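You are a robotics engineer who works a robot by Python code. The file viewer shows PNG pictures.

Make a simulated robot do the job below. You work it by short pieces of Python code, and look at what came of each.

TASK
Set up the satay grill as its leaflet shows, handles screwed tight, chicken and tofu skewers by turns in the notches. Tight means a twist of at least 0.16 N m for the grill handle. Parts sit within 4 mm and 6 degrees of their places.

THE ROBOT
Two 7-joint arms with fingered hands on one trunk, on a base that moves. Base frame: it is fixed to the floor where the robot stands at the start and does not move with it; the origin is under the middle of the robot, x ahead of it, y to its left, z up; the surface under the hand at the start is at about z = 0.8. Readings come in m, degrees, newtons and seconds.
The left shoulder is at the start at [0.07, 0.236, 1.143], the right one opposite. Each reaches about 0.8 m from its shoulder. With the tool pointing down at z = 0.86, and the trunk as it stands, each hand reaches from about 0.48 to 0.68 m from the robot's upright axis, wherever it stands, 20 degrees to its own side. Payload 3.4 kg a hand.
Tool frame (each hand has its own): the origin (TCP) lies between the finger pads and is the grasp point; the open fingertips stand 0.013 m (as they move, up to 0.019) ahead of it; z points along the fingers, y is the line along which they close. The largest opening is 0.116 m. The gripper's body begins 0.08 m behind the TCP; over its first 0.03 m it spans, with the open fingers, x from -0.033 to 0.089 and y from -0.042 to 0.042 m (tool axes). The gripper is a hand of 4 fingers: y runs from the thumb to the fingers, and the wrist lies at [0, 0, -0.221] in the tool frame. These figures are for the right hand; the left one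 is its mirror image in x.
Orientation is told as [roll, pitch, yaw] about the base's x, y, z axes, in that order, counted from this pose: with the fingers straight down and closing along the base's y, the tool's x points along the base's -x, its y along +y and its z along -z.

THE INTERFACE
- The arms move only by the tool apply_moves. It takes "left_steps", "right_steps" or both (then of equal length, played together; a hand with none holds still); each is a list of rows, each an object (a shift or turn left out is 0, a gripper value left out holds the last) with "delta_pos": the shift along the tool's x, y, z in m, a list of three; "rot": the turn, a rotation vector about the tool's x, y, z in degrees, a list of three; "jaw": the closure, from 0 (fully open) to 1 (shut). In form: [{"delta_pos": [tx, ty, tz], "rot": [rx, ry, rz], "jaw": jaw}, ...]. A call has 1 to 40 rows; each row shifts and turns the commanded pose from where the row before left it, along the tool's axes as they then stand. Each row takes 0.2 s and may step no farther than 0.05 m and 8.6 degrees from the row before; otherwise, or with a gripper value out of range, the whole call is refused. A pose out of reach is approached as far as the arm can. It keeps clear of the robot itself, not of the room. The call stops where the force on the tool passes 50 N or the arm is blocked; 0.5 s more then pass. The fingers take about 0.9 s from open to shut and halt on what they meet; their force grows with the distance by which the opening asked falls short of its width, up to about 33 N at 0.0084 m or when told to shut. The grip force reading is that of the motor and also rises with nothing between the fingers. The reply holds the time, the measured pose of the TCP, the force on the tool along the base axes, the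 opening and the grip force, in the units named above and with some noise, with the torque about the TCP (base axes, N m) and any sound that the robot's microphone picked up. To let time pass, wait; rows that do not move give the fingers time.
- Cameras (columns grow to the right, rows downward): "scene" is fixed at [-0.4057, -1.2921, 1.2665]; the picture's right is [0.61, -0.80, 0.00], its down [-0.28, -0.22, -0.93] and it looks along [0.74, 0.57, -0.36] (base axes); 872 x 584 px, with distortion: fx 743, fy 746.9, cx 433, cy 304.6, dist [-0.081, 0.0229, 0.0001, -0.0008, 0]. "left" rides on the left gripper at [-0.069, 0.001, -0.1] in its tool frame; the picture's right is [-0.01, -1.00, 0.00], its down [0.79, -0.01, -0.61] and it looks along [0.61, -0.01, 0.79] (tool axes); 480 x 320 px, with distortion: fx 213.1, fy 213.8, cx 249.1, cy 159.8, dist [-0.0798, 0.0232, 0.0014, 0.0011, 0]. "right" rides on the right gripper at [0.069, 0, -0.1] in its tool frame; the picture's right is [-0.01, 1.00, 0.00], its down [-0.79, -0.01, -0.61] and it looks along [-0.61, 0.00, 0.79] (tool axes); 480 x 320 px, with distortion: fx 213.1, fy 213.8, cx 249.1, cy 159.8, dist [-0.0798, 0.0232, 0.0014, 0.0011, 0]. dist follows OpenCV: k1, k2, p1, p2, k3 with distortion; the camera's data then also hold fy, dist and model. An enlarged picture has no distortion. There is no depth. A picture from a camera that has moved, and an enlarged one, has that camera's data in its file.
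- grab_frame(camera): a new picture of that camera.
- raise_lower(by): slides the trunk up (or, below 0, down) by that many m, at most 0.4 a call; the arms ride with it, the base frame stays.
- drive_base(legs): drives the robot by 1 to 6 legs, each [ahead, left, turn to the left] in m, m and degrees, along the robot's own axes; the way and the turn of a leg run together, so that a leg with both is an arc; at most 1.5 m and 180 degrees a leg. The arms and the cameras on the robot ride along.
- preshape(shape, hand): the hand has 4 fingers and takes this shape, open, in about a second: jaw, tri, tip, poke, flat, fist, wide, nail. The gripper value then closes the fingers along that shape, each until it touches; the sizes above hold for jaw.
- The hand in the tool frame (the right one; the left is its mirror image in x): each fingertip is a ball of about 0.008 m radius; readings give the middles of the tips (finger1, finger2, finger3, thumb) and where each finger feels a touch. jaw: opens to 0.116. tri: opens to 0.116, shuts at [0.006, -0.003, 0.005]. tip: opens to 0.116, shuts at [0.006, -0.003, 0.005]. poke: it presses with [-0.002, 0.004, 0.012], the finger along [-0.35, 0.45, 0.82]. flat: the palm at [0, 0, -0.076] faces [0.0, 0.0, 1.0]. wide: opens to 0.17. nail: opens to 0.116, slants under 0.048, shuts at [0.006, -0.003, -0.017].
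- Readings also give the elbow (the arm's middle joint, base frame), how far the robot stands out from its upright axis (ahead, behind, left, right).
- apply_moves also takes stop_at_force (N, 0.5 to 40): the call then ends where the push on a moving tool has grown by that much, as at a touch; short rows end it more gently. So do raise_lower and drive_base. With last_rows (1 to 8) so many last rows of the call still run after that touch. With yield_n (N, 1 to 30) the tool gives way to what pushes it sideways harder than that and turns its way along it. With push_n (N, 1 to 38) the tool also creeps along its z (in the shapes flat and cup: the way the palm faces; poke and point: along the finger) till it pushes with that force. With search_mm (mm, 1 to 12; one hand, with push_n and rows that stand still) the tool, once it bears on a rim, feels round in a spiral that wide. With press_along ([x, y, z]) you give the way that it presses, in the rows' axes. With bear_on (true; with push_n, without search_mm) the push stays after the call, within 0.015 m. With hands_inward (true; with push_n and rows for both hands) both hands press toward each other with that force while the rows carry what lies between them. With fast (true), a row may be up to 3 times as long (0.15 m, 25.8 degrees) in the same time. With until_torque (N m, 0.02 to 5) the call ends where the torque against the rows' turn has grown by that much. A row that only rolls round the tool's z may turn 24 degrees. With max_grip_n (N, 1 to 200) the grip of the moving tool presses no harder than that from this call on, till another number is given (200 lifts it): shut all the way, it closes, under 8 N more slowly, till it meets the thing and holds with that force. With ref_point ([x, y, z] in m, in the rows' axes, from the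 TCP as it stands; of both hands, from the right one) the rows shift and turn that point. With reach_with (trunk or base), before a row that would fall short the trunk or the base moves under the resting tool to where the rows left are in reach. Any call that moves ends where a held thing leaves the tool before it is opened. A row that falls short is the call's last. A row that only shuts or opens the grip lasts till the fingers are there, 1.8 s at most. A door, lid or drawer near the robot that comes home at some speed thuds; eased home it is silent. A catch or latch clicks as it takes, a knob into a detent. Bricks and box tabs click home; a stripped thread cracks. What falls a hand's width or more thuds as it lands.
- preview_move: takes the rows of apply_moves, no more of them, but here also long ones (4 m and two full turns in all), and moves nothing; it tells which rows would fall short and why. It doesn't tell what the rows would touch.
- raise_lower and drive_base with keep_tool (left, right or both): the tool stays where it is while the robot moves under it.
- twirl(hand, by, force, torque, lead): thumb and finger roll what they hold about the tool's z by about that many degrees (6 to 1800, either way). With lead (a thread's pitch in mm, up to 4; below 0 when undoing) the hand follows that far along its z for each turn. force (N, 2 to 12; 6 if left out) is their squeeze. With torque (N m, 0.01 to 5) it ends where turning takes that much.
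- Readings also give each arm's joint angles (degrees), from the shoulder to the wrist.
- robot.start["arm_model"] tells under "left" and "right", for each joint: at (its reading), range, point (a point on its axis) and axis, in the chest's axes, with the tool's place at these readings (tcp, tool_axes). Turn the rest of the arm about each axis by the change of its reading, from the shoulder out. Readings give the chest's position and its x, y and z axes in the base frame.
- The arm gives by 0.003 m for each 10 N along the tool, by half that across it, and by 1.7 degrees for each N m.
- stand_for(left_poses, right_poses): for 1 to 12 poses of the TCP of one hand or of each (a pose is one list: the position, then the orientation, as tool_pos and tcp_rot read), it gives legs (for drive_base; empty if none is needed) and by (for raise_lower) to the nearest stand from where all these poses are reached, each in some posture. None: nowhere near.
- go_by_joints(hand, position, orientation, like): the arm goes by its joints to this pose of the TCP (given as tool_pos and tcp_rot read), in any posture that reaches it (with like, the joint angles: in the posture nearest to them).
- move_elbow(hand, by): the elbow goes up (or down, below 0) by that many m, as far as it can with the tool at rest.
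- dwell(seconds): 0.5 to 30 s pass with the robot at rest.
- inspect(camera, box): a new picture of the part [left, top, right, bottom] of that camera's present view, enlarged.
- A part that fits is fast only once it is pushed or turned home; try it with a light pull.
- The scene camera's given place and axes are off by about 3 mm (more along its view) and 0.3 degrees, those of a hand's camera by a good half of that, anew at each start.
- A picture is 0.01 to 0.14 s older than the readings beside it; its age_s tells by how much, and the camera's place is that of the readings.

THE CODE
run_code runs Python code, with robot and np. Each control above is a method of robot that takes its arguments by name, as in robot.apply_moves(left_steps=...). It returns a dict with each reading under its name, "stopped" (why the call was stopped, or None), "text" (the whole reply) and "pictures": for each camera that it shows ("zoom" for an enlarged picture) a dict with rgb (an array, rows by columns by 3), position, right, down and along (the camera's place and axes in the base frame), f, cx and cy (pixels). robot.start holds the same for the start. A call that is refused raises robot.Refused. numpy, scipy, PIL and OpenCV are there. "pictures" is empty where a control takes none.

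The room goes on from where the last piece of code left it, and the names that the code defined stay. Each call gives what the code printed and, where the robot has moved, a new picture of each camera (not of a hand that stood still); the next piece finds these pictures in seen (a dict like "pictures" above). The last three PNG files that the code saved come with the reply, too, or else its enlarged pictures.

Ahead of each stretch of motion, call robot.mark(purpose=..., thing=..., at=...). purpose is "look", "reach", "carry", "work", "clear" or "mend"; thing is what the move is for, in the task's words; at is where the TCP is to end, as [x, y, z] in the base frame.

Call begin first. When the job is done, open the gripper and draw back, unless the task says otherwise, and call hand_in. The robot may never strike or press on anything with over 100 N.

Request:
begin()

```text
The code runs in /workdir/runs/start0.
clock: 0.0
left_tool_pos: [0.4088, -0.0568, 1.0757]
left_tcp_rot: [0.1, 0.0, 0.0]
left_contact_force: [0.2, -0.4, 0.4]
left_ft_torque: [0.01, 0.0, -0.01]
left_grip_width: 0.116
left_gripper_force: 0.0
left_shape: jaw
left_fingertips: [[-0.0188, 0.0662, 0.0053], [0.0185, 0.0658, 0.0051], [0.0186, -0.0654, 0.0056], [-0.0188, -0.066, 0.0044]]
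left_joint angles: [99.2, 3.3, -72.2, 83.2, -82.7, 109.0, -7.5]
left_elbow: [0.339, 0.2243, 1.1968]
right_tool_pos: [0.3569, -0.3846, 1.1158]
right_tcp_rot: [0.0, 0.1, 0.0]
right_contact_force: [0.6, -0.2, -1.1]
right_ft_torque: [0.0, -0.04, -0.02]
right_grip_width: 0.116
right_gripper_force: 0.1
right_shape: jaw
right_fingertips: [[0.0183, 0.0664, 0.004], [-0.0191, 0.0659, 0.0054], [-0.0183, -0.0659, 0.0055], [0.0196, -0.0662, 0.0055]]
right_joint angles: [10.3, 113.8, 12.7, 111.1, -59.0, 101.8, 114.8]
right_elbow: [0.0775, -0.4849, 1.2628]
trunk travel left (down, up): [-0.65, 0.29]
robot x, y, heading: [0.0016, -0.0015, 0.1]
stands out: [0.503, 0.263, 0.296, 0.559]
chest position: [0.0026, -0.003, 1.144]
chest axes: [[1.0, 0.0, -0.0022], [0.0, 1.0, 0.0016], [0.0022, -0.0016, 1.0]]
at 0 s; pictures: scene, right, left
```

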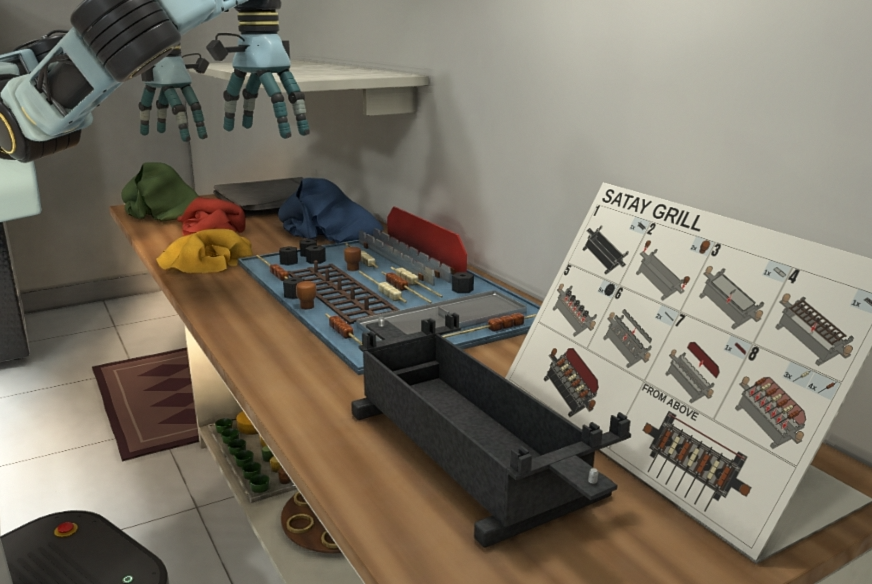

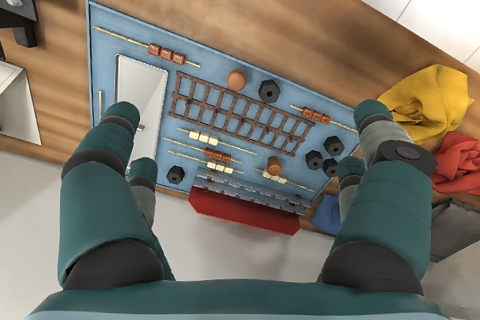

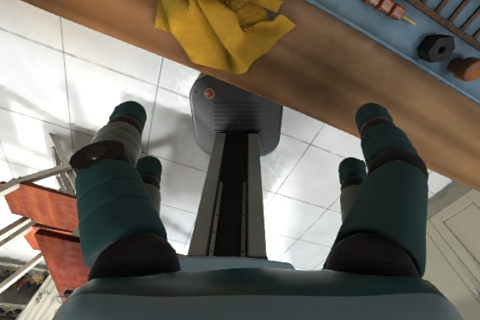

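```python
import os
print(os.getcwd(), os.listdir('.'))
print(robot.start.keys())
for k,v in robot.start['pictures'].items():
    print(k,{a:(b if a!='rgb' else b.shape) for a,b in v.items()})
r=robot.inspect(camera='scene',box=[560,180,730,300])
print(r['text'])
r=robot.inspect(camera='scene',box=[690,230,872,380])
r=robot.inspect(camera='scene',box=[520,260,680,420])
```

```text
/workdir/runs/start0 ['now.json', '.link', '.new', '.mark', '.shown', 'printed.txt', 'pics']
dict_keys(['stopped', 'text', 'clock', 'left_tool_pos', 'left_tcp_rot', 'left_contact_force', 'left_ft_torque', 'left_grip_width', 'left_gripper_force', 'left_shape', 'left_fingertips', 'left_joint angles', 'left_elbow', 'right_tool_pos', 'right_tcp_rot', 'right_contact_force', 'right_ft_torque', 'right_grip_width', 'right_gripper_force', 'right_shape', 'right_fingertips', 'right_joint angles', 'right_elbow', 'trunk travel left (down, up)', 'robot x, y, heading', 'stands out', 'chest position', 'chest axes', 'pictures', 'arm_model'])
scene {'position': array([-0.4057, -1.2921,  1.2665]), 'right': array([ 0.6053, -0.796 ,  0.    ]), 'down': array([-0.2847, -0.2165, -0.9339]), 'along': array([ 0.7434,  0.5653, -0.3576]), 'f': 743.0, 'cx': 433.0, 'cy': 304.6, 'fy': 746.9, 'dist': array([-0.081 ,  0.0229,  0.0001, -0.0008,  0.    ]), 'model': 'radial', 'age_s': 0.054, 'rgb': (584, 872, 3)}
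right {'position': array([ 0.288 , -0.3829,  1.2168]), 'right': array([0.009 , 1.    , 0.0016]), 'down': array([ 0.7957, -0.0081,  0.6056]), 'along': array([ 0.6056, -0.0042, -0.7958]), 'f': 213.1, 'cx': 249.1, 'cy': 159.8, 'fy': 213.8, 'dist': array([-0.0798,  0.0232,  0.0014,  0.0011,  0.    ]), 'model': 'radial', 'age_s': 0.035, 'rgb': (320, 480, 3)}
left {'position': array([ 0.4772, -0.0553,  1.1773]), 'right': array([ 9.8e-03, -1.0e+00, -8.0e-04]), 'down': array([-0.7946, -0.0083,  0.607 ]), 'along': array([-0.607 , -0.0053, -0.7947]), 'f': 213.1, 'cx': 249.1, 'cy': 159.8, 'fy': 213.8, 'dist': array([-0.0798,  0.0232,  0.0014,  0.0011,  0.    ]), 'model': 'radial', 'age_s': 0.046, 'rgb': (320, 480, 3)}
4.81 times; it has an f, cx and cy of its own
at 0 s; pictures: 002_zoom.png, 003_zoom.png, 004_zoom.png
```

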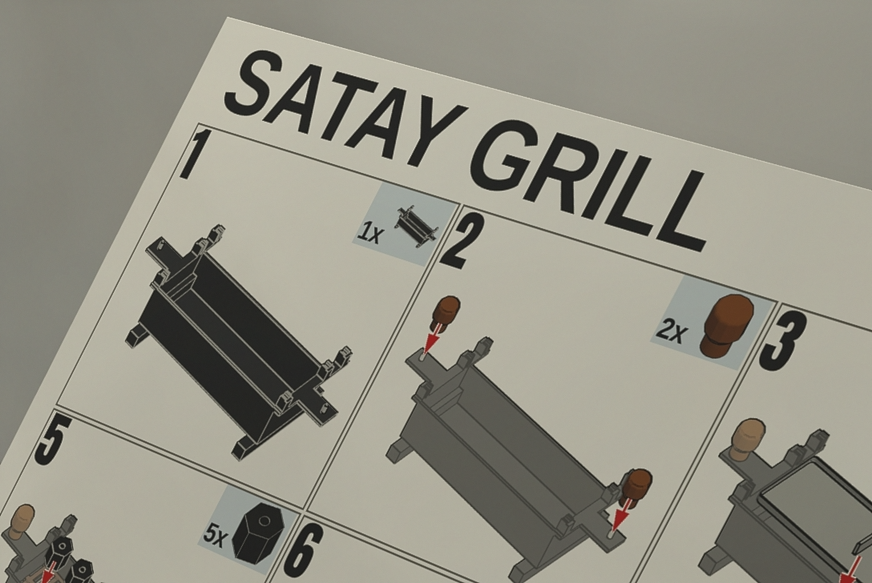

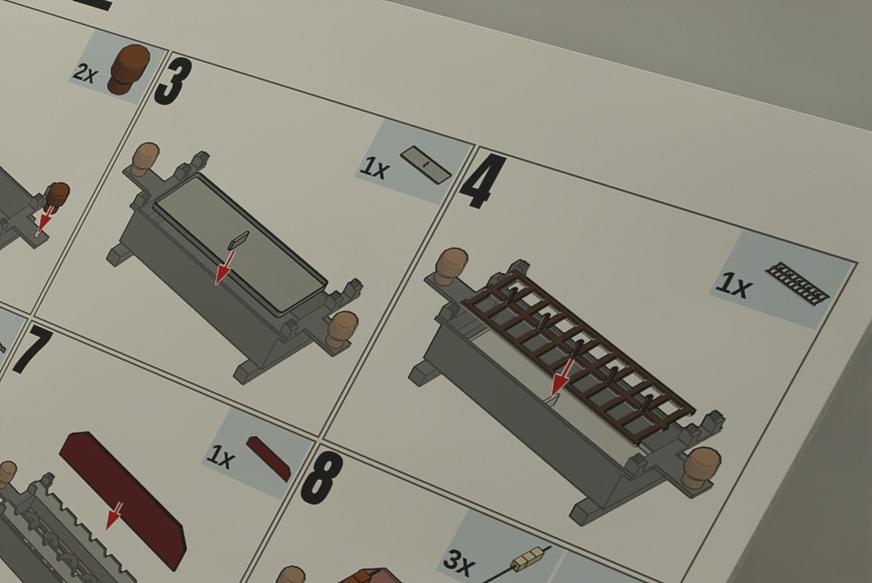

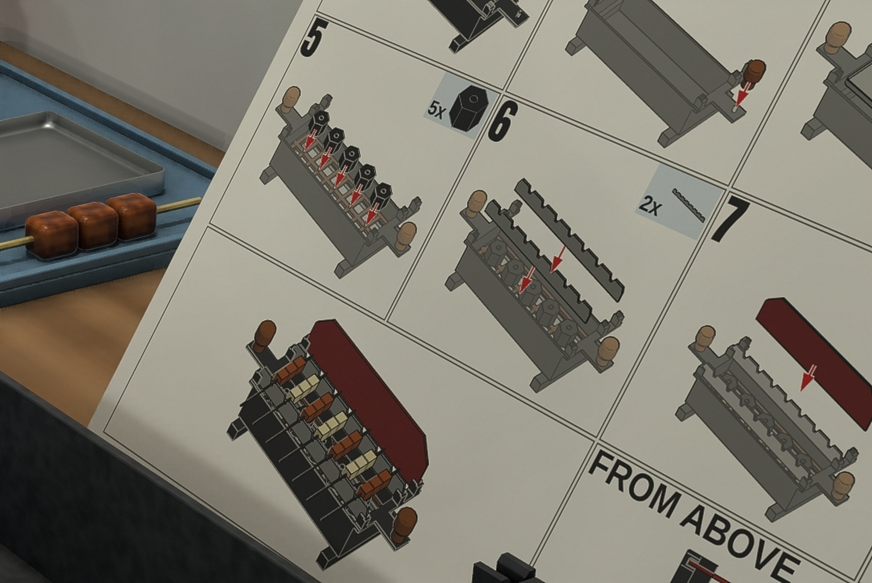

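```python
r=robot.inspect(camera='scene',box=[700,350,850,460])
r=robot.inspect(camera='scene',box=[620,400,780,520])
r=robot.inspect(camera='scene',box=[520,335,640,425])
```

```text
at 0 s; pictures: 005_zoom.png, 006_zoom.png, 007_zoom.png
```

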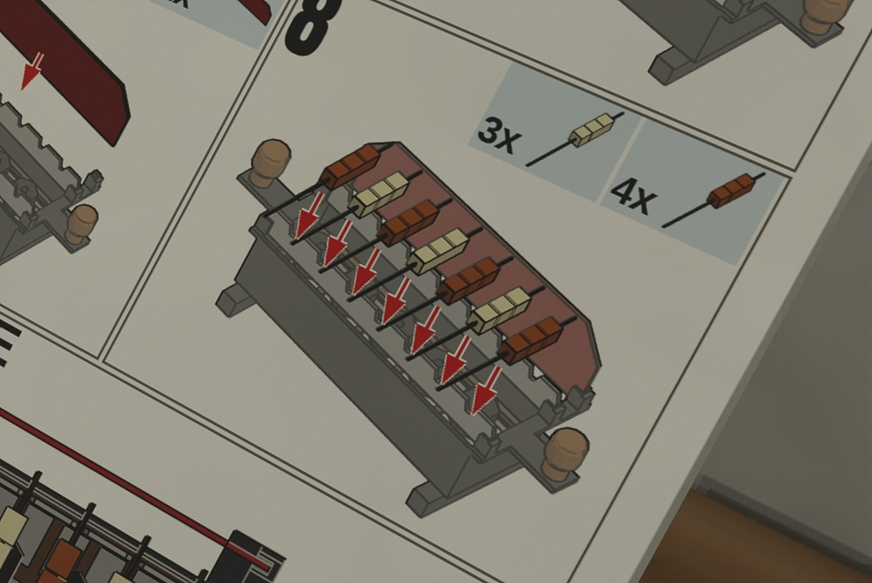

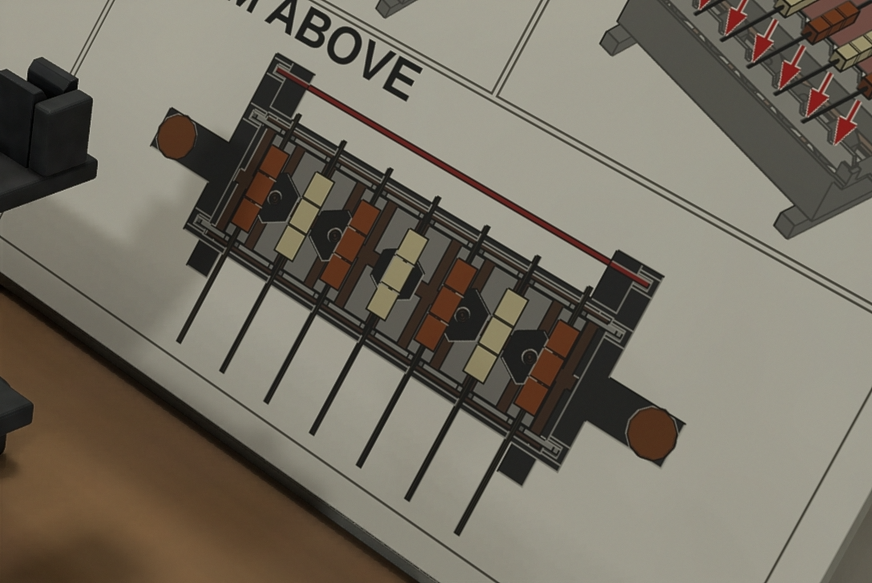

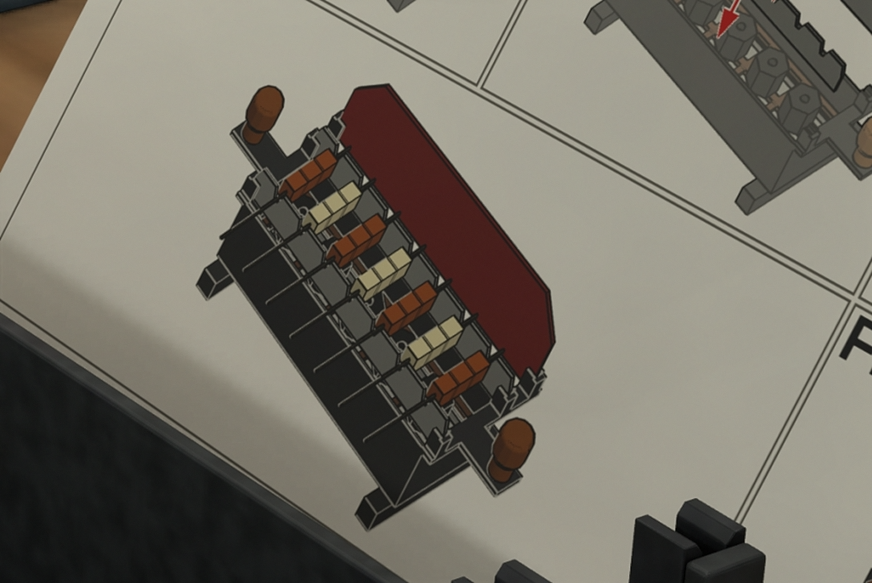

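```python
r=robot.inspect(camera='scene',box=[235,215,405,330])
r=robot.inspect(camera='scene',box=[345,200,545,335])
r=robot.inspect(camera='scene',box=[310,280,480,395])
```

```text
at 0 s; pictures: 008_zoom.png, 009_zoom.png, 010_zoom.png
```

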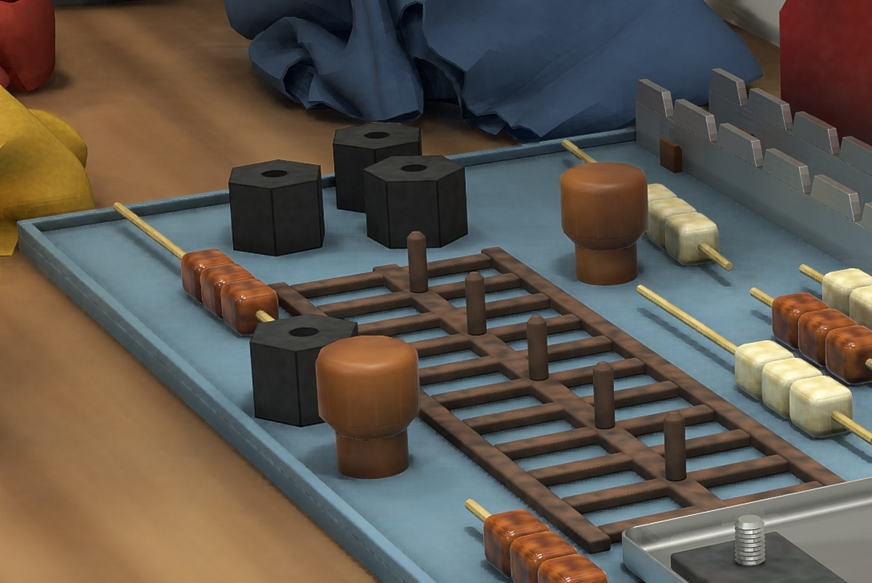

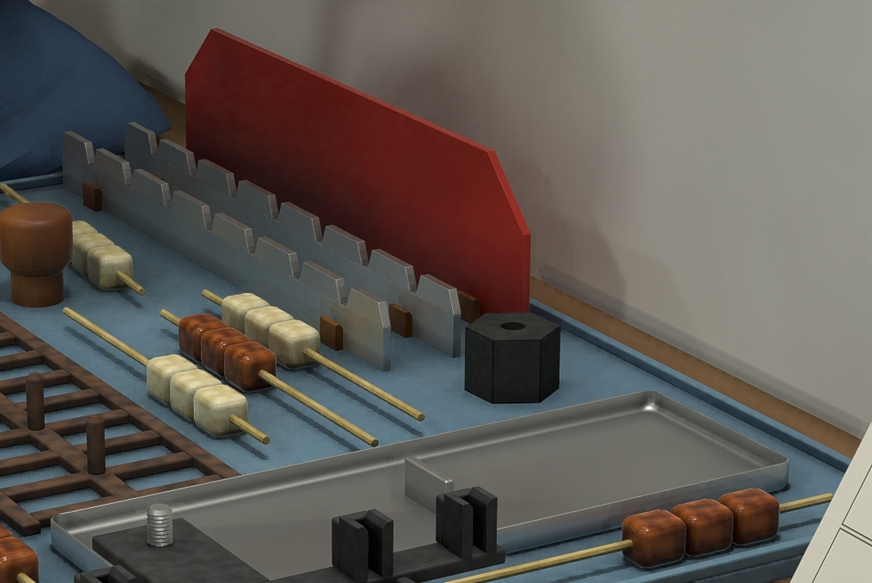

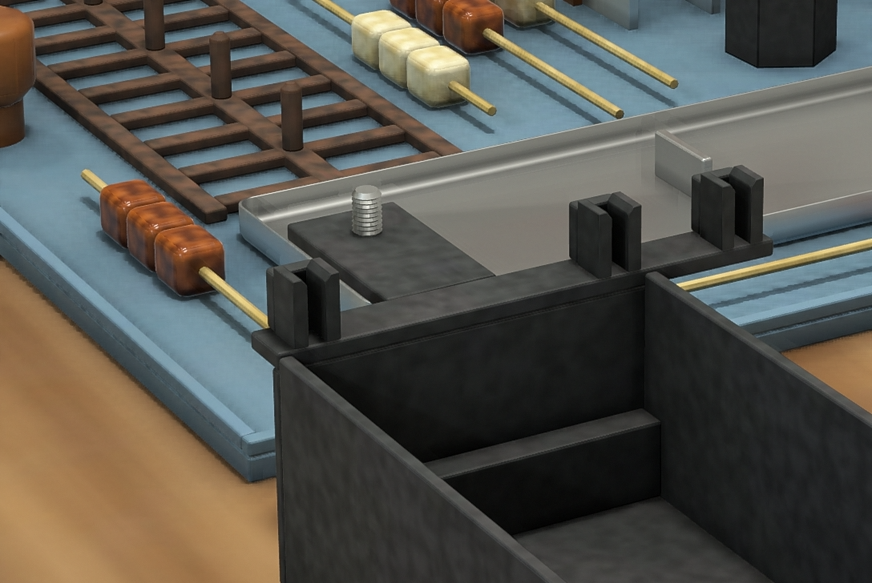

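```python
r=robot.inspect(camera='scene',box=[460,400,640,550])
r=robot.inspect(camera='scene',box=[340,305,640,550])
r=robot.inspect(camera='right',box=[70,0,370,240])
```

```text
at 0 s; pictures: 011_zoom.png, 012_zoom.png, 013_zoom.png
```

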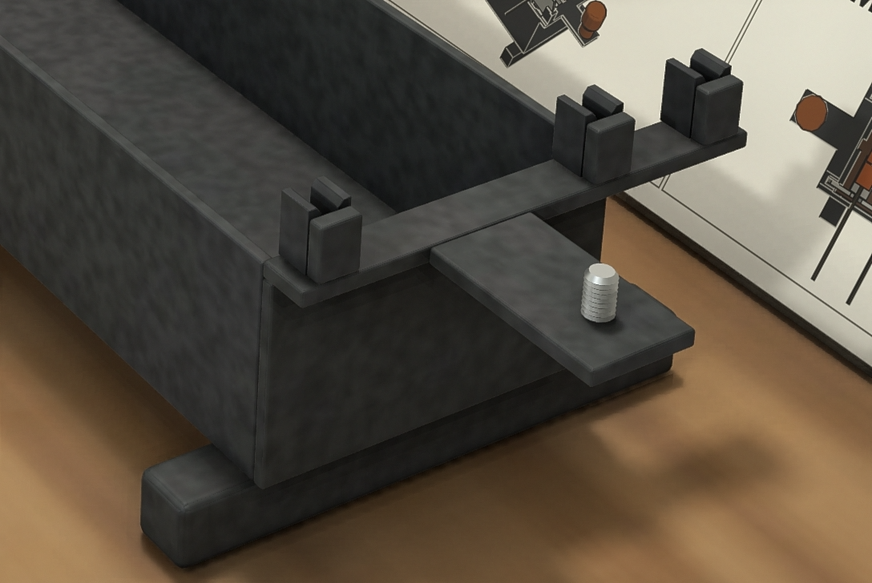

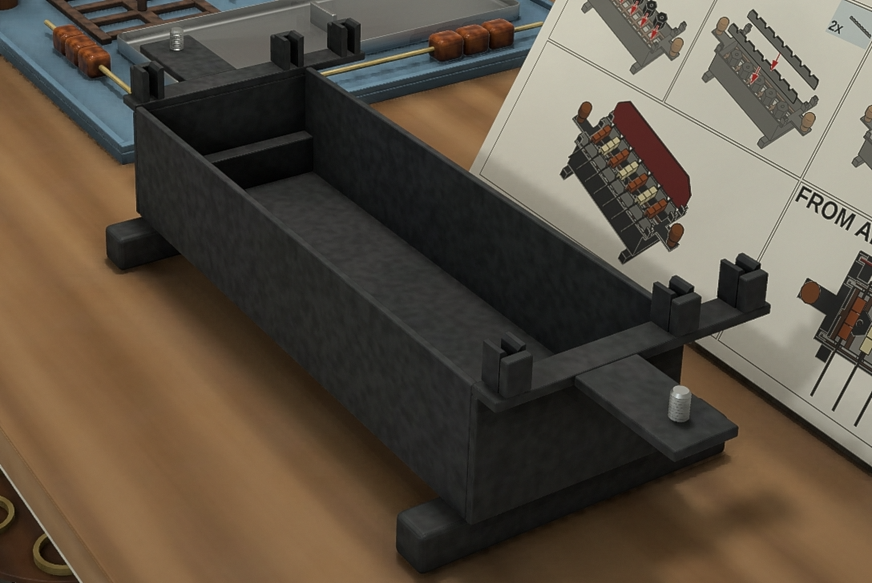

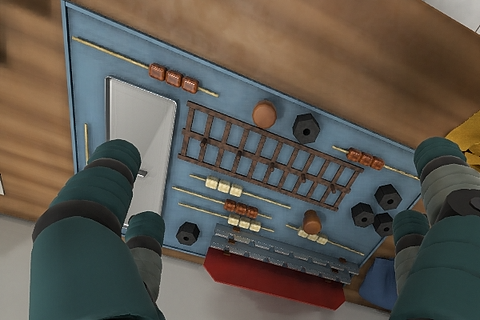

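```python
lib = r'''
import numpy as np, cv2
from PIL import Image, ImageDraw
from scipy.spatial.transform import Rotation as Rot
from scipy.optimize import least_squares
np.set_printoptions(precision=4, suppress=True, linewidth=150)
def K_of(p):
    return np.array([[p['f'],0,p['cx']],[0,p.get('fy',p['f']),p['cy']],[0,0,1.]])
def D_of(p):
    d=p.get('dist',None)
    return np.zeros(5) if d is None else np.array(d,float)
def Rc(p):
    M=np.array([p['right'],p['down'],p['along']],float).T
    u,s,vt=np.linalg.svd(M); return u@vt
def ray(p,uv):
    n=cv2.undistortPointsIter(np.array([[uv]],float),K_of(p),D_of(p),None,None,(3,50,1e-10))[0,0]
    d=Rc(p)@np.array([n[0],n[1],1.]); return np.array(p['position'],float),d/np.linalg.norm(d)
def onz(p,uv,z):
    o,d=ray(p,uv); return o+d*(z-o[2])/d[2]
def onplane(p,uv,pt,n):
    o,d=ray(p,uv); return o+d*np.dot(np.array(pt)-o,n)/np.dot(d,n)
def proj(p,X):
    X=np.atleast_2d(np.array(X,float)); c=(X-np.array(p['position']))@Rc(p)
    uv,_=cv2.projectPoints(c,np.zeros(3),np.zeros(3),K_of(p),D_of(p)); return uv[:,0,:]
def tri(*obs):
    A=np.zeros((3,3));b=np.zeros(3);rs=[]
    for p,uv in obs:
        o,d=ray(p,uv);M=np.eye(3)-np.outer(d,d);A+=M;b+=M@o;rs.append((o,M))
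    X=np.linalg.solve(A,b); return X,[round(float(np.linalg.norm(M@(X-o)))*1000,2) for o,M in rs]
def save(p,name,scale=1,pts=None,lines=None,crop=None,gain=1.0,gamma=1.0):
    a=np.asarray(p['rgb']).astype(float)
    a=np.clip(255*((a/255*gain)**gamma),0,255).astype(np.uint8)
    im=Image.fromarray(a); ox=oy=0
    if crop: im=im.crop(crop); ox,oy=crop[0],crop[1]
    if scale!=1: im=im.resize((int(im.width*scale),int(im.height*scale)),Image.BICUBIC)
    d=ImageDraw.Draw(im)
    T=lambda uv:((uv[0]-ox+.5)*scale-.5,(uv[1]-oy+.5)*scale-.5)
    if pts is not None:
        for uv in proj(p,pts):
            x,y=T(uv); d.line([x-4,y,x+4,y],fill=(0,255,0)); d.line([x,y-4,x,y+4],fill=(0,255,0))
    if lines is not None:
        for L in lines:
            L=np.array(L,float); q=[]
            for i in range(len(L)-1):
                q+= [T(u) for u in proj(p,np.linspace(L[i],L[i+1],8))]
            d.line(q,fill=(0,255,0))
    im.save(name)
'''
open('lib.py','w').write(lib); exec(lib)
def zoom(cam,box):
    r=robot.inspect(camera=cam,box=box); return r['pictures']['zoom']
S0=robot.start['pictures']['scene'];R0=robot.start['pictures']['right'];L0=robot.start['pictures']['left']
print(robot.start['arm_model'])
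zr1=zoom('right',[200,50,350,150]); zr2=zoom('right',[170,120,320,220]); zr3=zoom('right',[70,0,220,100])
print({k:v for k,v in zr1.items() if k!='rgb'})
```

```text
{'left': {'at': [99.17, 3.29, -72.24, 83.16, -82.72, 109.01, -7.48], 'range': [[-66.0, 170.0], [-23.0, 147.0], [-147.0, 147.0], [2.0, 144.0], [-164.0, 164.0], [-115.0, 115.0], [-172.0, 172.0]], 'point': [[0.0674, 0.1711, 0.0], [0.0674, 0.238, -0.0001], [0.1483, 0.2427, 0.0131], [0.337, 0.2265, 0.0529], [0.3769, 0.1404, 0.0883], [0.4021, -0.0529, 0.1561], [0.4023, -0.053, 0.1011]], 'axis': [[0.0, -1.0, 0.0016], [-0.1616, 0.0016, 0.9868], [-0.9852, -0.0576, -0.1613], [0.1712, -0.3061, -0.9365], [-0.122, 0.9366, -0.3285], [0.9915, 0.1303, 0.0033], [-0.0036, 0.0024, 1.0]], 'slides': [False, False, False, False, False, False, False], 'tcp': [0.4029, -0.0534, -0.0653], 'tool_axes': [[-1.0, -0.0002, -0.0036], [-0.0002, 1.0, -0.0024], [0.0036, -0.0024, -1.0]]}, 'right': {'at': [10.34, 113.84, 12.66, 111.07, -59.03, 101.75, 114.83], 'range': [[-66.0, 170.0], [-23.0, 147.0], [-147.0, 147.0], [2.0, 144.0], [-164.0, 164.0], [-115.0, 115.0], [-172.0, 172.0]], 'point': [[0.0674, -0.1673, 0.0005], [0.0674, -0.2342, 0.0006], [0.0614, -0.3092, 0.0334], [0.0738, -0.4816, 0.1205], [0.1676, -0.4652, 0.155], [0.3508, -0.3802, 0.1975], [0.351, -0.3803, 0.1425]], 'axis': [[0.0, -1.0, 0.0016], [-0.9834, -0.0003, -0.1817], [-0.0734, -0.9141, 0.3989], [-0.3777, 0.3957, 0.8371], [0.8877, 0.4119, 0.2059], [-0.4202, 0.9074, -0.0037], [0.0035, -0.0025, -1.0]], 'slides': [False, False, False, False, False, False, False], 'tcp': [0.3516, -0.3807, -0.024], 'tool_axes': [[-1.0, -0.0003, -0.0035], [-0.0003, 1.0, -0.0025], [0.0035, -0.0025, -1.0]]}}
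{'position': array([ 0.288 , -0.3829,  1.2168]), 'right': array([0.009 , 1.    , 0.0016]), 'down': array([ 0.7957, -0.0081,  0.6056]), 'along': array([ 0.6056, -0.0042, -0.7958]), 'f': 656.0, 'cx': 156.6, 'cy': 349.9, 'age_s': 0.035}
at 0 s; pictures: 014_zoom.png, 015_zoom.png, 016_zoom.png
```

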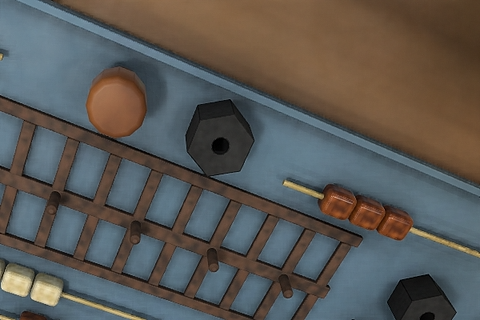

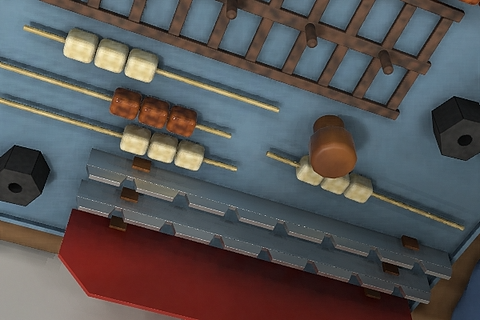

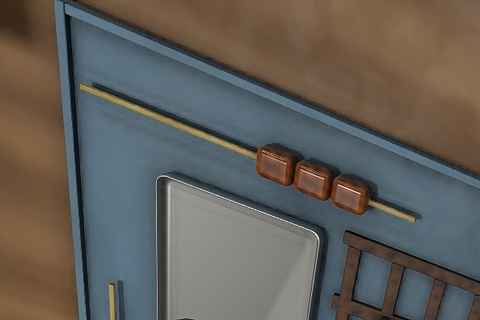

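```python
print(os.listdir('pics'))
im=Image.open('pics/008_zoom.png'); print(im.info)
import json
print(open('now.json').read()[:600])
```

```text
['011_zoom.png', '001_scene.png', '001_right.png', '007_zoom.json', '012_zoom.json', '004_zoom.png', '013_zoom.json', '008_zoom.png', '000_scene.png', '003_zoom.json', '005_zoom.png', '000_left.json', '001_right.json', '000_left.png', '015_zoom.json', '002_zoom.json', '000_scene.json', '012_zoom.png', '011_zoom.json', '007_zoom.png', '010_zoom.json', '014_zoom.json', '008_zoom.json', '009_zoom.png', '000_right.png', '014_zoom.png', '016_zoom.json', '001_left.png', '016_zoom.png', '001_left.json', '006_zoom.json', '006_zoom.png', '004_zoom.json', '010_zoom.png', '013_zoom.png', '003_zoom.png', '009_zoom.json', '002_zoom.png', '005_zoom.json', '015_zoom.png', '001_scene.json', '000_right.json']
{}
{"scene": "pics/001_scene", "right": "pics/001_right", "left": "pics/001_left"}
at 0 s; pictures: none, as the robot has not moved
```

```python
lib2=r'''
import json,glob
def P(n,cam=None):
    f=glob.glob('pics/%03d_%s.json'%(n,cam or 'zoom'))[0]
    p=json.load(open(f)); p['rgb']=np.array(Image.open(f[:-4]+'png').convert('RGB')); return p
'''
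open('lib.py','a').write(lib2); exec(lib2)
print({k:v for k,v in P(8).items() if k!='rgb'})
z8,z9,z10,z11,z12=P(8),P(9),P(10),P(11),P(12)
z14,z15,z16=P(14),P(15),P(16)
print('coalA hole',tri((z8,(304,331.5)),(z14,(220,145.5))))
print('handleA top',tri((z8,(367,350)),(z14,(116,106))))
print('handleB top',tri((z8,(604,173)),(z15,(333,157))))
print('coalE',tri((z9,(512.5,326)),(z15,(14,188))))
print('coalB',tri((z8,(275,173)),(z14,(427,317))))
print('grate corner',tri((z8,(597,545)),(z16,(347,235))))
print('skewer tip',tri((z8,(470,504)),(z16,(414,219))))
print('skewer tip',tri((z9,(267,440)),(z15,(25,28))))
print('skewer tip',tri((z9,(66,311)),(z15,(278,109))))
print('mat corner top',tri((z10,(249,444)),(z16,(57,0))))
for uv in [(141,531),(186,568)]: print('foot',onz(z11,uv,0.8))
```

```text
{'position': [-0.4057, -1.2921, 1.2665], 'right': [0.6053, -0.796, 0.0], 'down': [-0.2847, -0.2165, -0.9339], 'along': [0.7434, 0.5653, -0.3576], 'f': 3766.8, 'cx': 1011.9, 'cy': 454.7, 'age_s': 0.054}
coalA hole (array([ 0.4275, -0.3476,  0.8387]), [2.07, 2.07])
handleA top (array([ 0.4009, -0.4071,  0.8517]), [2.7, 2.7])
handleB top (array([ 0.5971, -0.3304,  0.851 ]), [3.45, 3.45])
coalE (array([ 0.6336, -0.5685,  0.8375]), [0.72, 0.72])
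coalB (array([ 0.5509, -0.1971,  0.839 ]), [2.5, 2.5])
grate corner (array([ 0.3924, -0.5179,  0.8122]), [1.96, 1.96])
skewer tip (array([ 0.3818, -0.4726,  0.8188]), [1.93, 1.93])
skewer tip (array([ 0.5076, -0.5387,  0.8177]), [1.37, 1.37])
skewer tip (array([ 0.5765, -0.368 ,  0.8182]), [1.88, 1.88])
mat corner top (array([ 0.2753, -0.6413,  0.8135]), [1.56, 1.56])
foot [ 0.0863 -0.9681  0.8   ]
foot [ 0.0814 -0.9849  0.8   ]
at 0 s; pictures: none, as the robot has not moved
```

```python
for uv in [(111,207),(185,325),(365,583)]: print('table edge',onz(S0,uv,0.8))
for uv in [(362,1),(479,70)]: print('table edge R',onz(R0,uv,0.8))
for uv in [(200,70),(430,168),(479,190)]: print('table edge L',onz(L0,uv,0.8))
for uv in [(757,561),(871,500)]: print('leaflet',onz(S0,uv,0.8))
for uv in [(0,150),(60,166)]: print('table back R',onz(R0,uv,0.8))
for uv in [(141,531),(186,568),(672,372)]: print('foot',onz(z11,uv,0.8))
for uv in [(107,259),(124,271),(397,552),(420,574),(724,452)]: print('foot12',onz(z12,uv,0.8))
zg=zoom('right',[0,0,120,150])
za=zoom('scene',[0,380,300,584])
zb=zoom('scene',[100,0,440,230])
```

```text
table edge [0.6221 0.5931 0.8   ]
table edge [ 0.2415 -0.2855  0.8   ]
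table edge [-0.0244 -0.9258  0.8   ]
table edge R [ 0.2827 -0.1988  0.8   ]
table edge R [0.388  0.0673 0.8   ]
table edge L [0.3811 0.0282 0.8   ]
table edge L [ 0.1695 -0.4929  0.8   ]
table edge L [ 0.0954 -0.6734  0.8   ]
leaflet [ 0.2156 -1.2016  0.8   ]
leaflet [ 0.386  -1.2757  0.8   ]
table back R [ 0.566  -1.0184  0.8   ]
table back R [ 0.6198 -0.8876  0.8   ]
foot [ 0.0863 -0.9681  0.8   ]
foot [ 0.0814 -0.9849  0.8   ]
foot [ 0.2298 -1.0463  0.8   ]
foot12 [ 0.1912 -0.7091  0.8   ]
foot12 [ 0.1873 -0.7251  0.8   ]
foot12 [ 0.0859 -0.9687  0.8   ]
foot12 [ 0.0803 -0.9837  0.8   ]
foot12 [ 0.2303 -1.046   0.8   ]
at 0 s; pictures: 017_zoom.png, 018_zoom.png, 019_zoom.png
```

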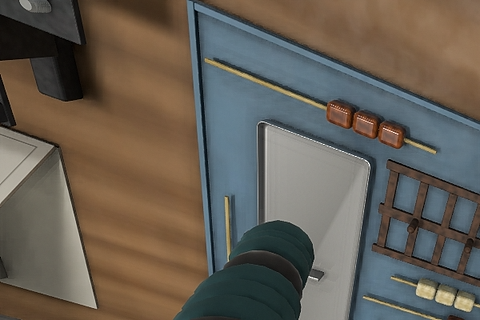

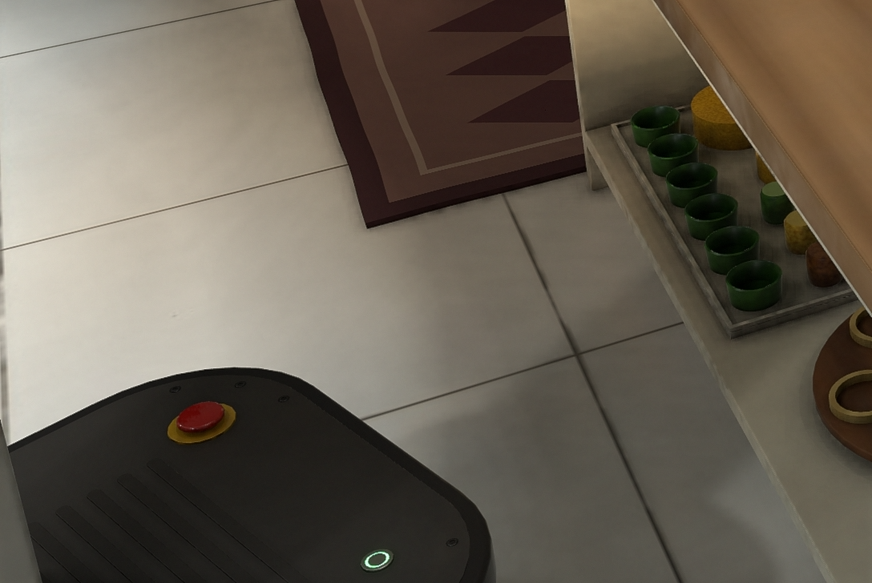

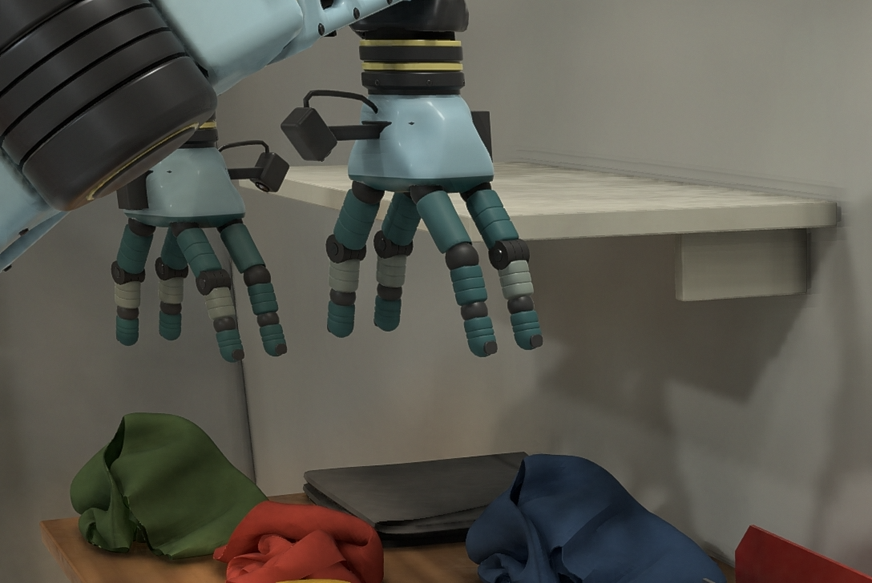

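```python
z17,z18,z19=P(17),P(18),P(19)
th=np.radians(-22.5)
N=np.array([np.cos(th),np.sin(th),0]);U=np.array([-np.sin(th),np.cos(th),0]);Z=np.array([0,0,1.])
def T(X): X=np.array(X);return np.array([X@N,X@U,X@Z]).T
def W(a,b,z): return a*N+b*U+z*Z
print('panel foot',T(onz(z18,(593,190),0)))
pa=T(onz(z18,(593,190),0))[0]
for uv in [(588,133),(820,583),(565,0)]: print('shelf edge',T(onplane(z18,uv,N*pa,N)))
print('estop',tri((z18,(201,412)),(L0,(209,93))))
for uv in [(8,445),(150,381),(240,367),(300,380),(360,416),(460,495),(490,540)]:
    print('base',[onz(z18,uv,z)[:2] for z in (0.2,0.25,0.3)])
for uv in [(190,100),(191,130),(200,150),(279,104),(280,135),(270,153)]:
    print('baseL',[onz(L0,uv,z)[:2] for z in (0.2,0.25,0.3)])
for uv in [(836,202),(836,225),(806,292)]: print('wall shelf',T(onplane(z19,uv,N*0.915,N)))
zs=T(onplane(z19,(836,202),N*0.915,N))
for uv in [(430,218),(240,172),(500,163)]: print('wall shelf top',T(onz(z19,uv,zs[2])))
print('left cam edge',[T(onz(L0,uv,0.8)) for uv in [(200,70),(430,168),(479,190)]])
print('stud L', tri((z10,(367,190)),(z17,(30,3))), T(tri((z10,(367,190)),(z17,(30,3)))[0]))
print('leaflet', T(onz(z17,(97,309),0.8)),T(onz(z17,(57,147),0.8)),T(onz(S0,(757,561),.8)),T(onz(S0,(871,500),.8)))
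print('leaflet top', T(onplane(S0,(603,182),U*T(onz(z17,(57,147),0.8))[1],U)))
```

```text
panel foot [0.5045 0.7764 0.    ]
shelf edge [0.5045 0.762  0.0824]
shelf edge [ 0.5045 -0.0008  0.0379]
shelf edge [0.5045 0.7958 0.2354]
estop (array([0.1441, 0.1201, 0.2625]), [1.87, 1.87])
base [array([0.0632, 0.2923]), array([0.0412, 0.2181]), array([0.0192, 0.1438])]
base [array([0.1721, 0.2837]), array([0.145 , 0.2098]), array([0.1179, 0.1359])]
base [array([0.2273, 0.2421]), array([0.1977, 0.1702]), array([0.168 , 0.0983])]
base [array([0.2486, 0.1853]), array([0.2179, 0.116 ]), array([0.1872, 0.0468])]
base [array([0.253 , 0.1022]), array([0.2221, 0.0368]), array([ 0.1912, -0.0285])]
base [array([ 0.2472, -0.0466]), array([ 0.2166, -0.105 ]), array([ 0.186 , -0.1634])]
base [array([ 0.232 , -0.1085]), array([ 0.2021, -0.1639]), array([ 0.1722, -0.2194])]
baseL [array([0.0887, 0.2261]), array([0.1086, 0.2117]), array([0.1285, 0.1973])]
baseL [array([-0.0758,  0.2456]), array([-0.0475,  0.2302]), array([-0.0192,  0.2148])]
baseL [array([-0.2032,  0.2141]), array([-0.1684,  0.2003]), array([-0.1335,  0.1865])]
baseL [array([ 0.0711, -0.2031]), array([ 0.0919, -0.1956]), array([ 0.1127, -0.188 ])]
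baseL [array([-0.1022, -0.2243]), array([-0.0726, -0.2157]), array([-0.0429, -0.2071])]
baseL [array([-0.22  , -0.1792]), array([-0.1843, -0.1728]), array([-0.1486, -0.1665])]
wall shelf [0.915  0.0344 1.1606]
wall shelf [0.915  0.0345 1.1421]
wall shelf [0.915  0.0874 1.0822]
wall shelf top [0.5666 0.0377 1.1606]
wall shelf top [0.5939 0.7596 1.1606]
wall shelf top [0.9036 0.8056 1.1606]
left cam edge [array([0.3413, 0.1719, 0.8   ]), array([ 0.3452, -0.3905,  0.8   ]), array([ 0.3458, -0.5856,  0.8   ])]
stud L (array([ 0.2789, -0.6832,  0.8972]), [2.09, 2.09]) [ 0.5191 -0.5245  0.8972]
leaflet [ 0.8561 -0.6192  0.8   ] [ 0.6636 -0.6162  0.8   ] [ 0.659  -1.0277  0.8   ] [ 0.8448 -1.0308  0.8   ]
leaflet top [ 0.8106 -0.6162  1.0657]
at 0 s; pictures: none, as the robot has not moved
```

```python
za=zoom('scene',[635,405,755,515])
zb=zoom('scene',[590,300,680,375])
zc=zoom('scene',[660,325,760,410])
```

```text
at 0 s; pictures: 020_zoom.png, 021_zoom.png, 022_zoom.png
```

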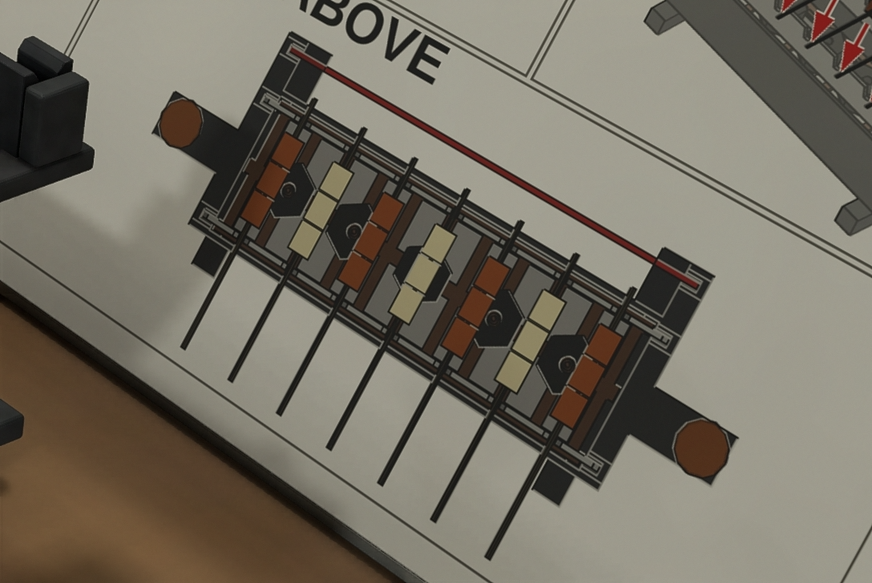

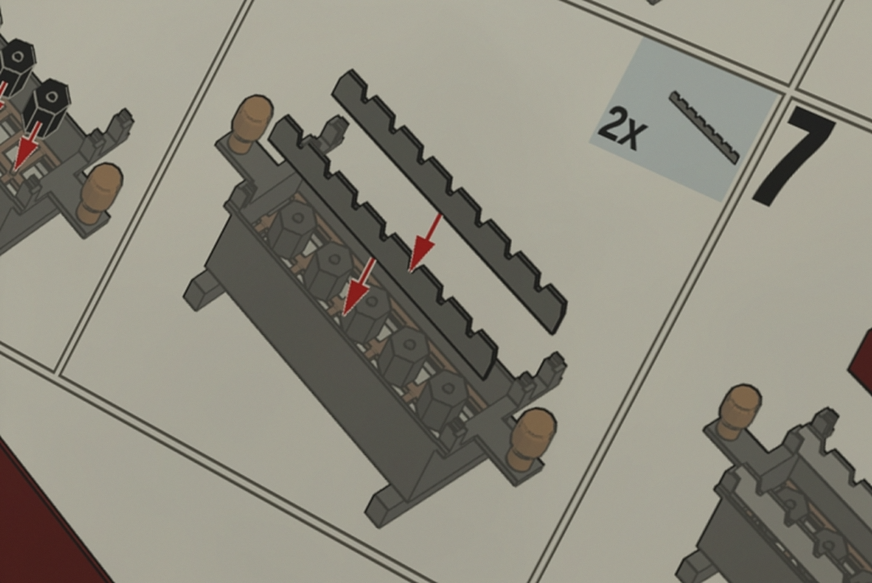

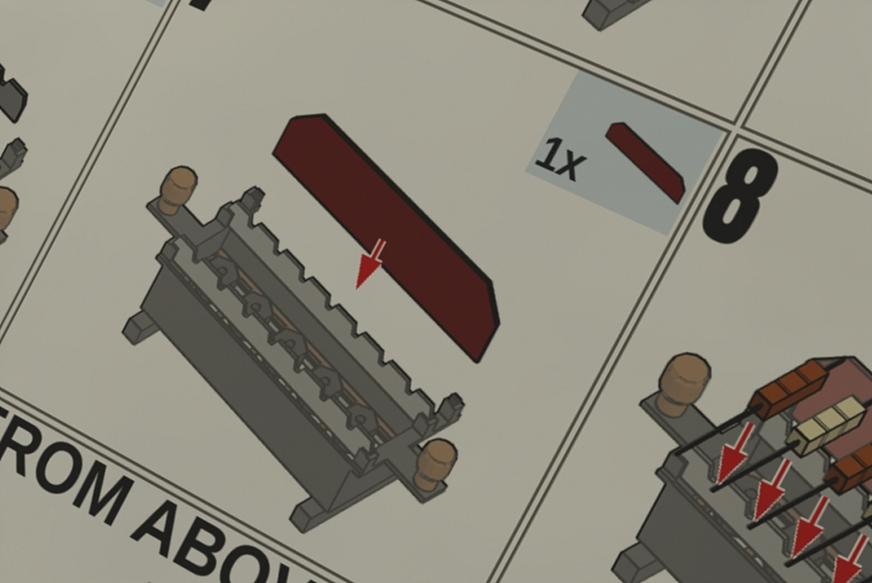

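```python
z20=P(20)
def rectify(p,o,ex,ey,w,h,res):
    xs=(np.arange(w))*res; ys=(np.arange(h))*res
    G=o[None,None,:]+xs[None,:,None]*ex+ys[:,None,None]*ey
    uv=proj(p,G.reshape(-1,3)).reshape(h,w,2).astype(np.float32)
    return cv2.remap(np.asarray(p['rgb']),uv[...,0],uv[...,1],cv2.INTER_CUBIC)
p1=onz(S0,(757,561),.8); p0=W(0.6636,-0.6162,0.8)
ex=(p1-p0)/np.linalg.norm(p1-p0)
nn=np.cross(Z,ex); 
up=nn*np.cos(np.radians(60))+Z*np.sin(np.radians(60))
print(ex,nn)
nrm=np.cross(ex,up)
c=onplane(z20,(421,275),p1,nrm)
img=rectify(z20,c-ex*0.08+up*0.045,ex,-up,1280,760,0.000125)
Image.fromarray(np.clip(img*1.4,0,255).astype(np.uint8)).save('top.png')
pts={'coalA':(z8,(304,331.5),.838),'coalB':(z8,(275,173),.838),'coalC':(z8,(377,135),.838),'coalD':(z8,(415,167),.838),'coalE':(z9,(512.5,326),.838),
'hA':(z8,(367,350),.851),'hB':(z8,(604,173),.851),'peg1':(z8,(416,234),.832),'peg3':(z8,(537,318),.832),'peg5':(z8,(675,413),.832),
'shieldR':(z9,(529,312),.81),'rail1R':(z9,(386,369),.81),'rail2R':(z9,(456,356),.81),'rail1L':(z9,(63,184),.81),'tab':(z9,(428,470),.83),'studR':(z11,(600,270),.897),'studL':(z10,(367,190),.897)}
for k,(p,uv,z) in pts.items(): print(k,T(onz(p,uv,z)))
```

```text
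[-0.3929 -0.9196  0.    ] [ 0.9196 -0.3929  0.    ]
coalA [ 0.531  -0.1549  0.838 ]
coalB [0.5886 0.0333 0.838 ]
coalC [0.6433 0.0639 0.838 ]
coalD [0.6395 0.0132 0.838 ]
coalE [ 0.8034 -0.2829  0.838 ]
hA [ 0.53   -0.2196  0.851 ]
hB [ 0.6833 -0.0721  0.851 ]
peg1 [ 0.6136 -0.0515  0.832 ]
peg3 [ 0.6137 -0.166   0.832 ]
peg5 [ 0.6141 -0.279   0.832 ]
shieldR [ 0.8649 -0.2005  0.81  ]
rail1R [ 0.771  -0.2343  0.81  ]
rail2R [ 0.8055 -0.235   0.81  ]
rail1L [0.7714 0.0913 0.81  ]
tab [ 0.6989 -0.3889  0.83  ]
studR [ 0.5233 -0.9388  0.897 ]
studL [ 0.5222 -0.5223  0.897 ]
at 0 s; pictures: top.png
```

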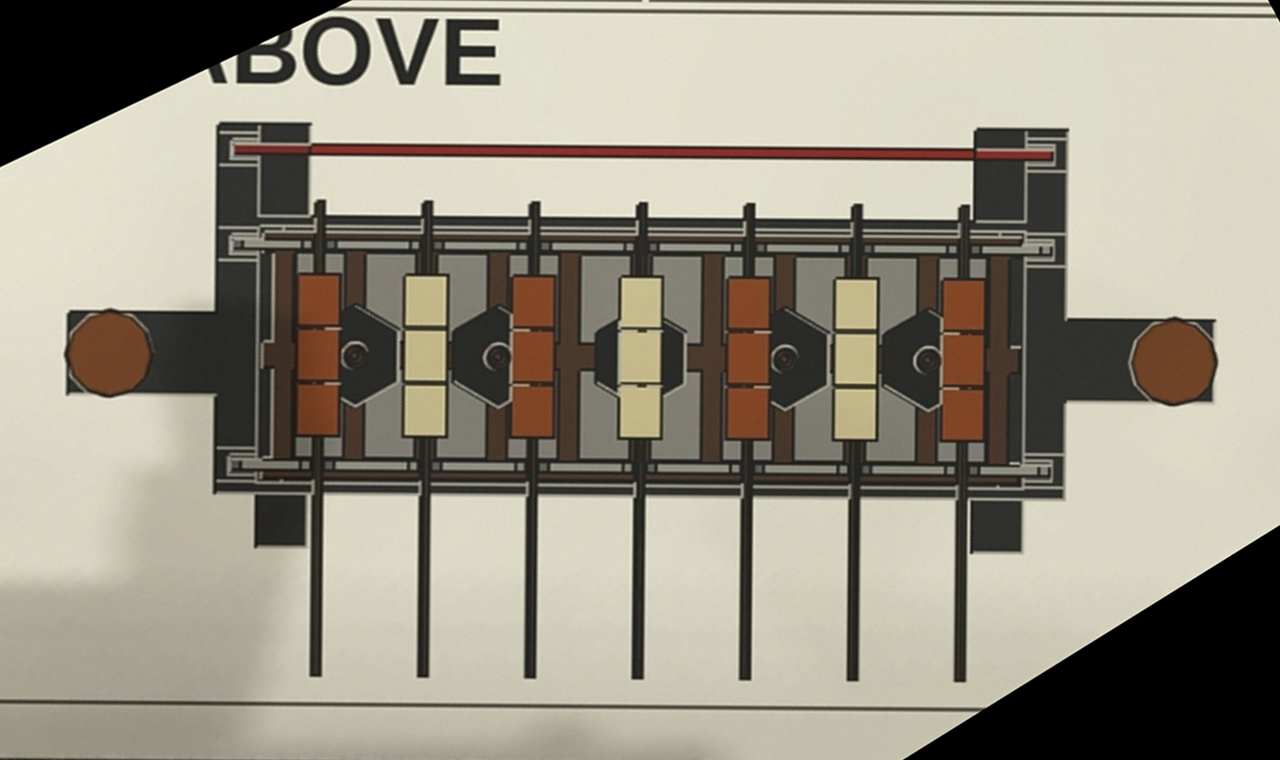

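```python
lib3=r'''
R0t=np.diag([-1.,1,-1])
def Rrpy(rpy): return Rot.from_euler('xyz',rpy,degrees=True).as_matrix()@R0t
def rpy_of(R): return Rot.from_matrix(R@R0t).as_euler('xyz',degrees=True)
AM=robot.start['arm_model']
def fk(q,hand='right'):
    m=AM[hand]; R=np.eye(3); t=np.zeros(3); pts=[]
    for i in range(7):
        p=np.array(m['point'][i]); pts.append(R@p+t)
        Ri=Rot.from_rotvec(np.array(m['axis'][i])/np.linalg.norm(m['axis'][i])*np.radians(q[i]-m['at'][i])).as_matrix()
        t=t+R@(p-Ri@p); R=R@Ri
    return R@np.array(m['tcp'])+t, R@np.array(m['tool_axes']).T, pts
def ik(p,R,q0,hand='right',w=0.0005,margin=3):
    rg=np.array(AM[hand]['range']); lo,hi=rg[:,0]+margin,rg[:,1]-margin
    q0=np.clip(q0,lo+.01,hi-.01)
    def f(q):
        pp,RR,_=fk(q,hand)
        return np.r_[(pp-p)*10,Rot.from_matrix(RR@R.T).as_rotvec(),w*np.radians(q-q0)]
    s=least_squares(f,q0,bounds=(lo,hi),max_nfev=80)
    return s.x,np.linalg.norm(s.fun[:3])/10,np.degrees(np.linalg.norm(s.fun[3:6]))
'''
open('lib.py','a').write(lib3); exec(lib3)
for k in range(3): print(np.linalg.norm(np.array(AM['right']['point'][[1,3,5][k]])-np.array((AM['right']['point']+[AM['right']['tcp']])[[3,5,7][k]])))
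za=zoom('scene',[180,380,380,584])
zb=zoom('scene',[0,130,120,380])
zc=zoom('scene',[420,250,560,360])
```

```text
0.27499769089939646
0.30486055828853953
0.2215020090202344
at 0 s; pictures: 023_zoom.png, 024_zoom.png, 025_zoom.png
```

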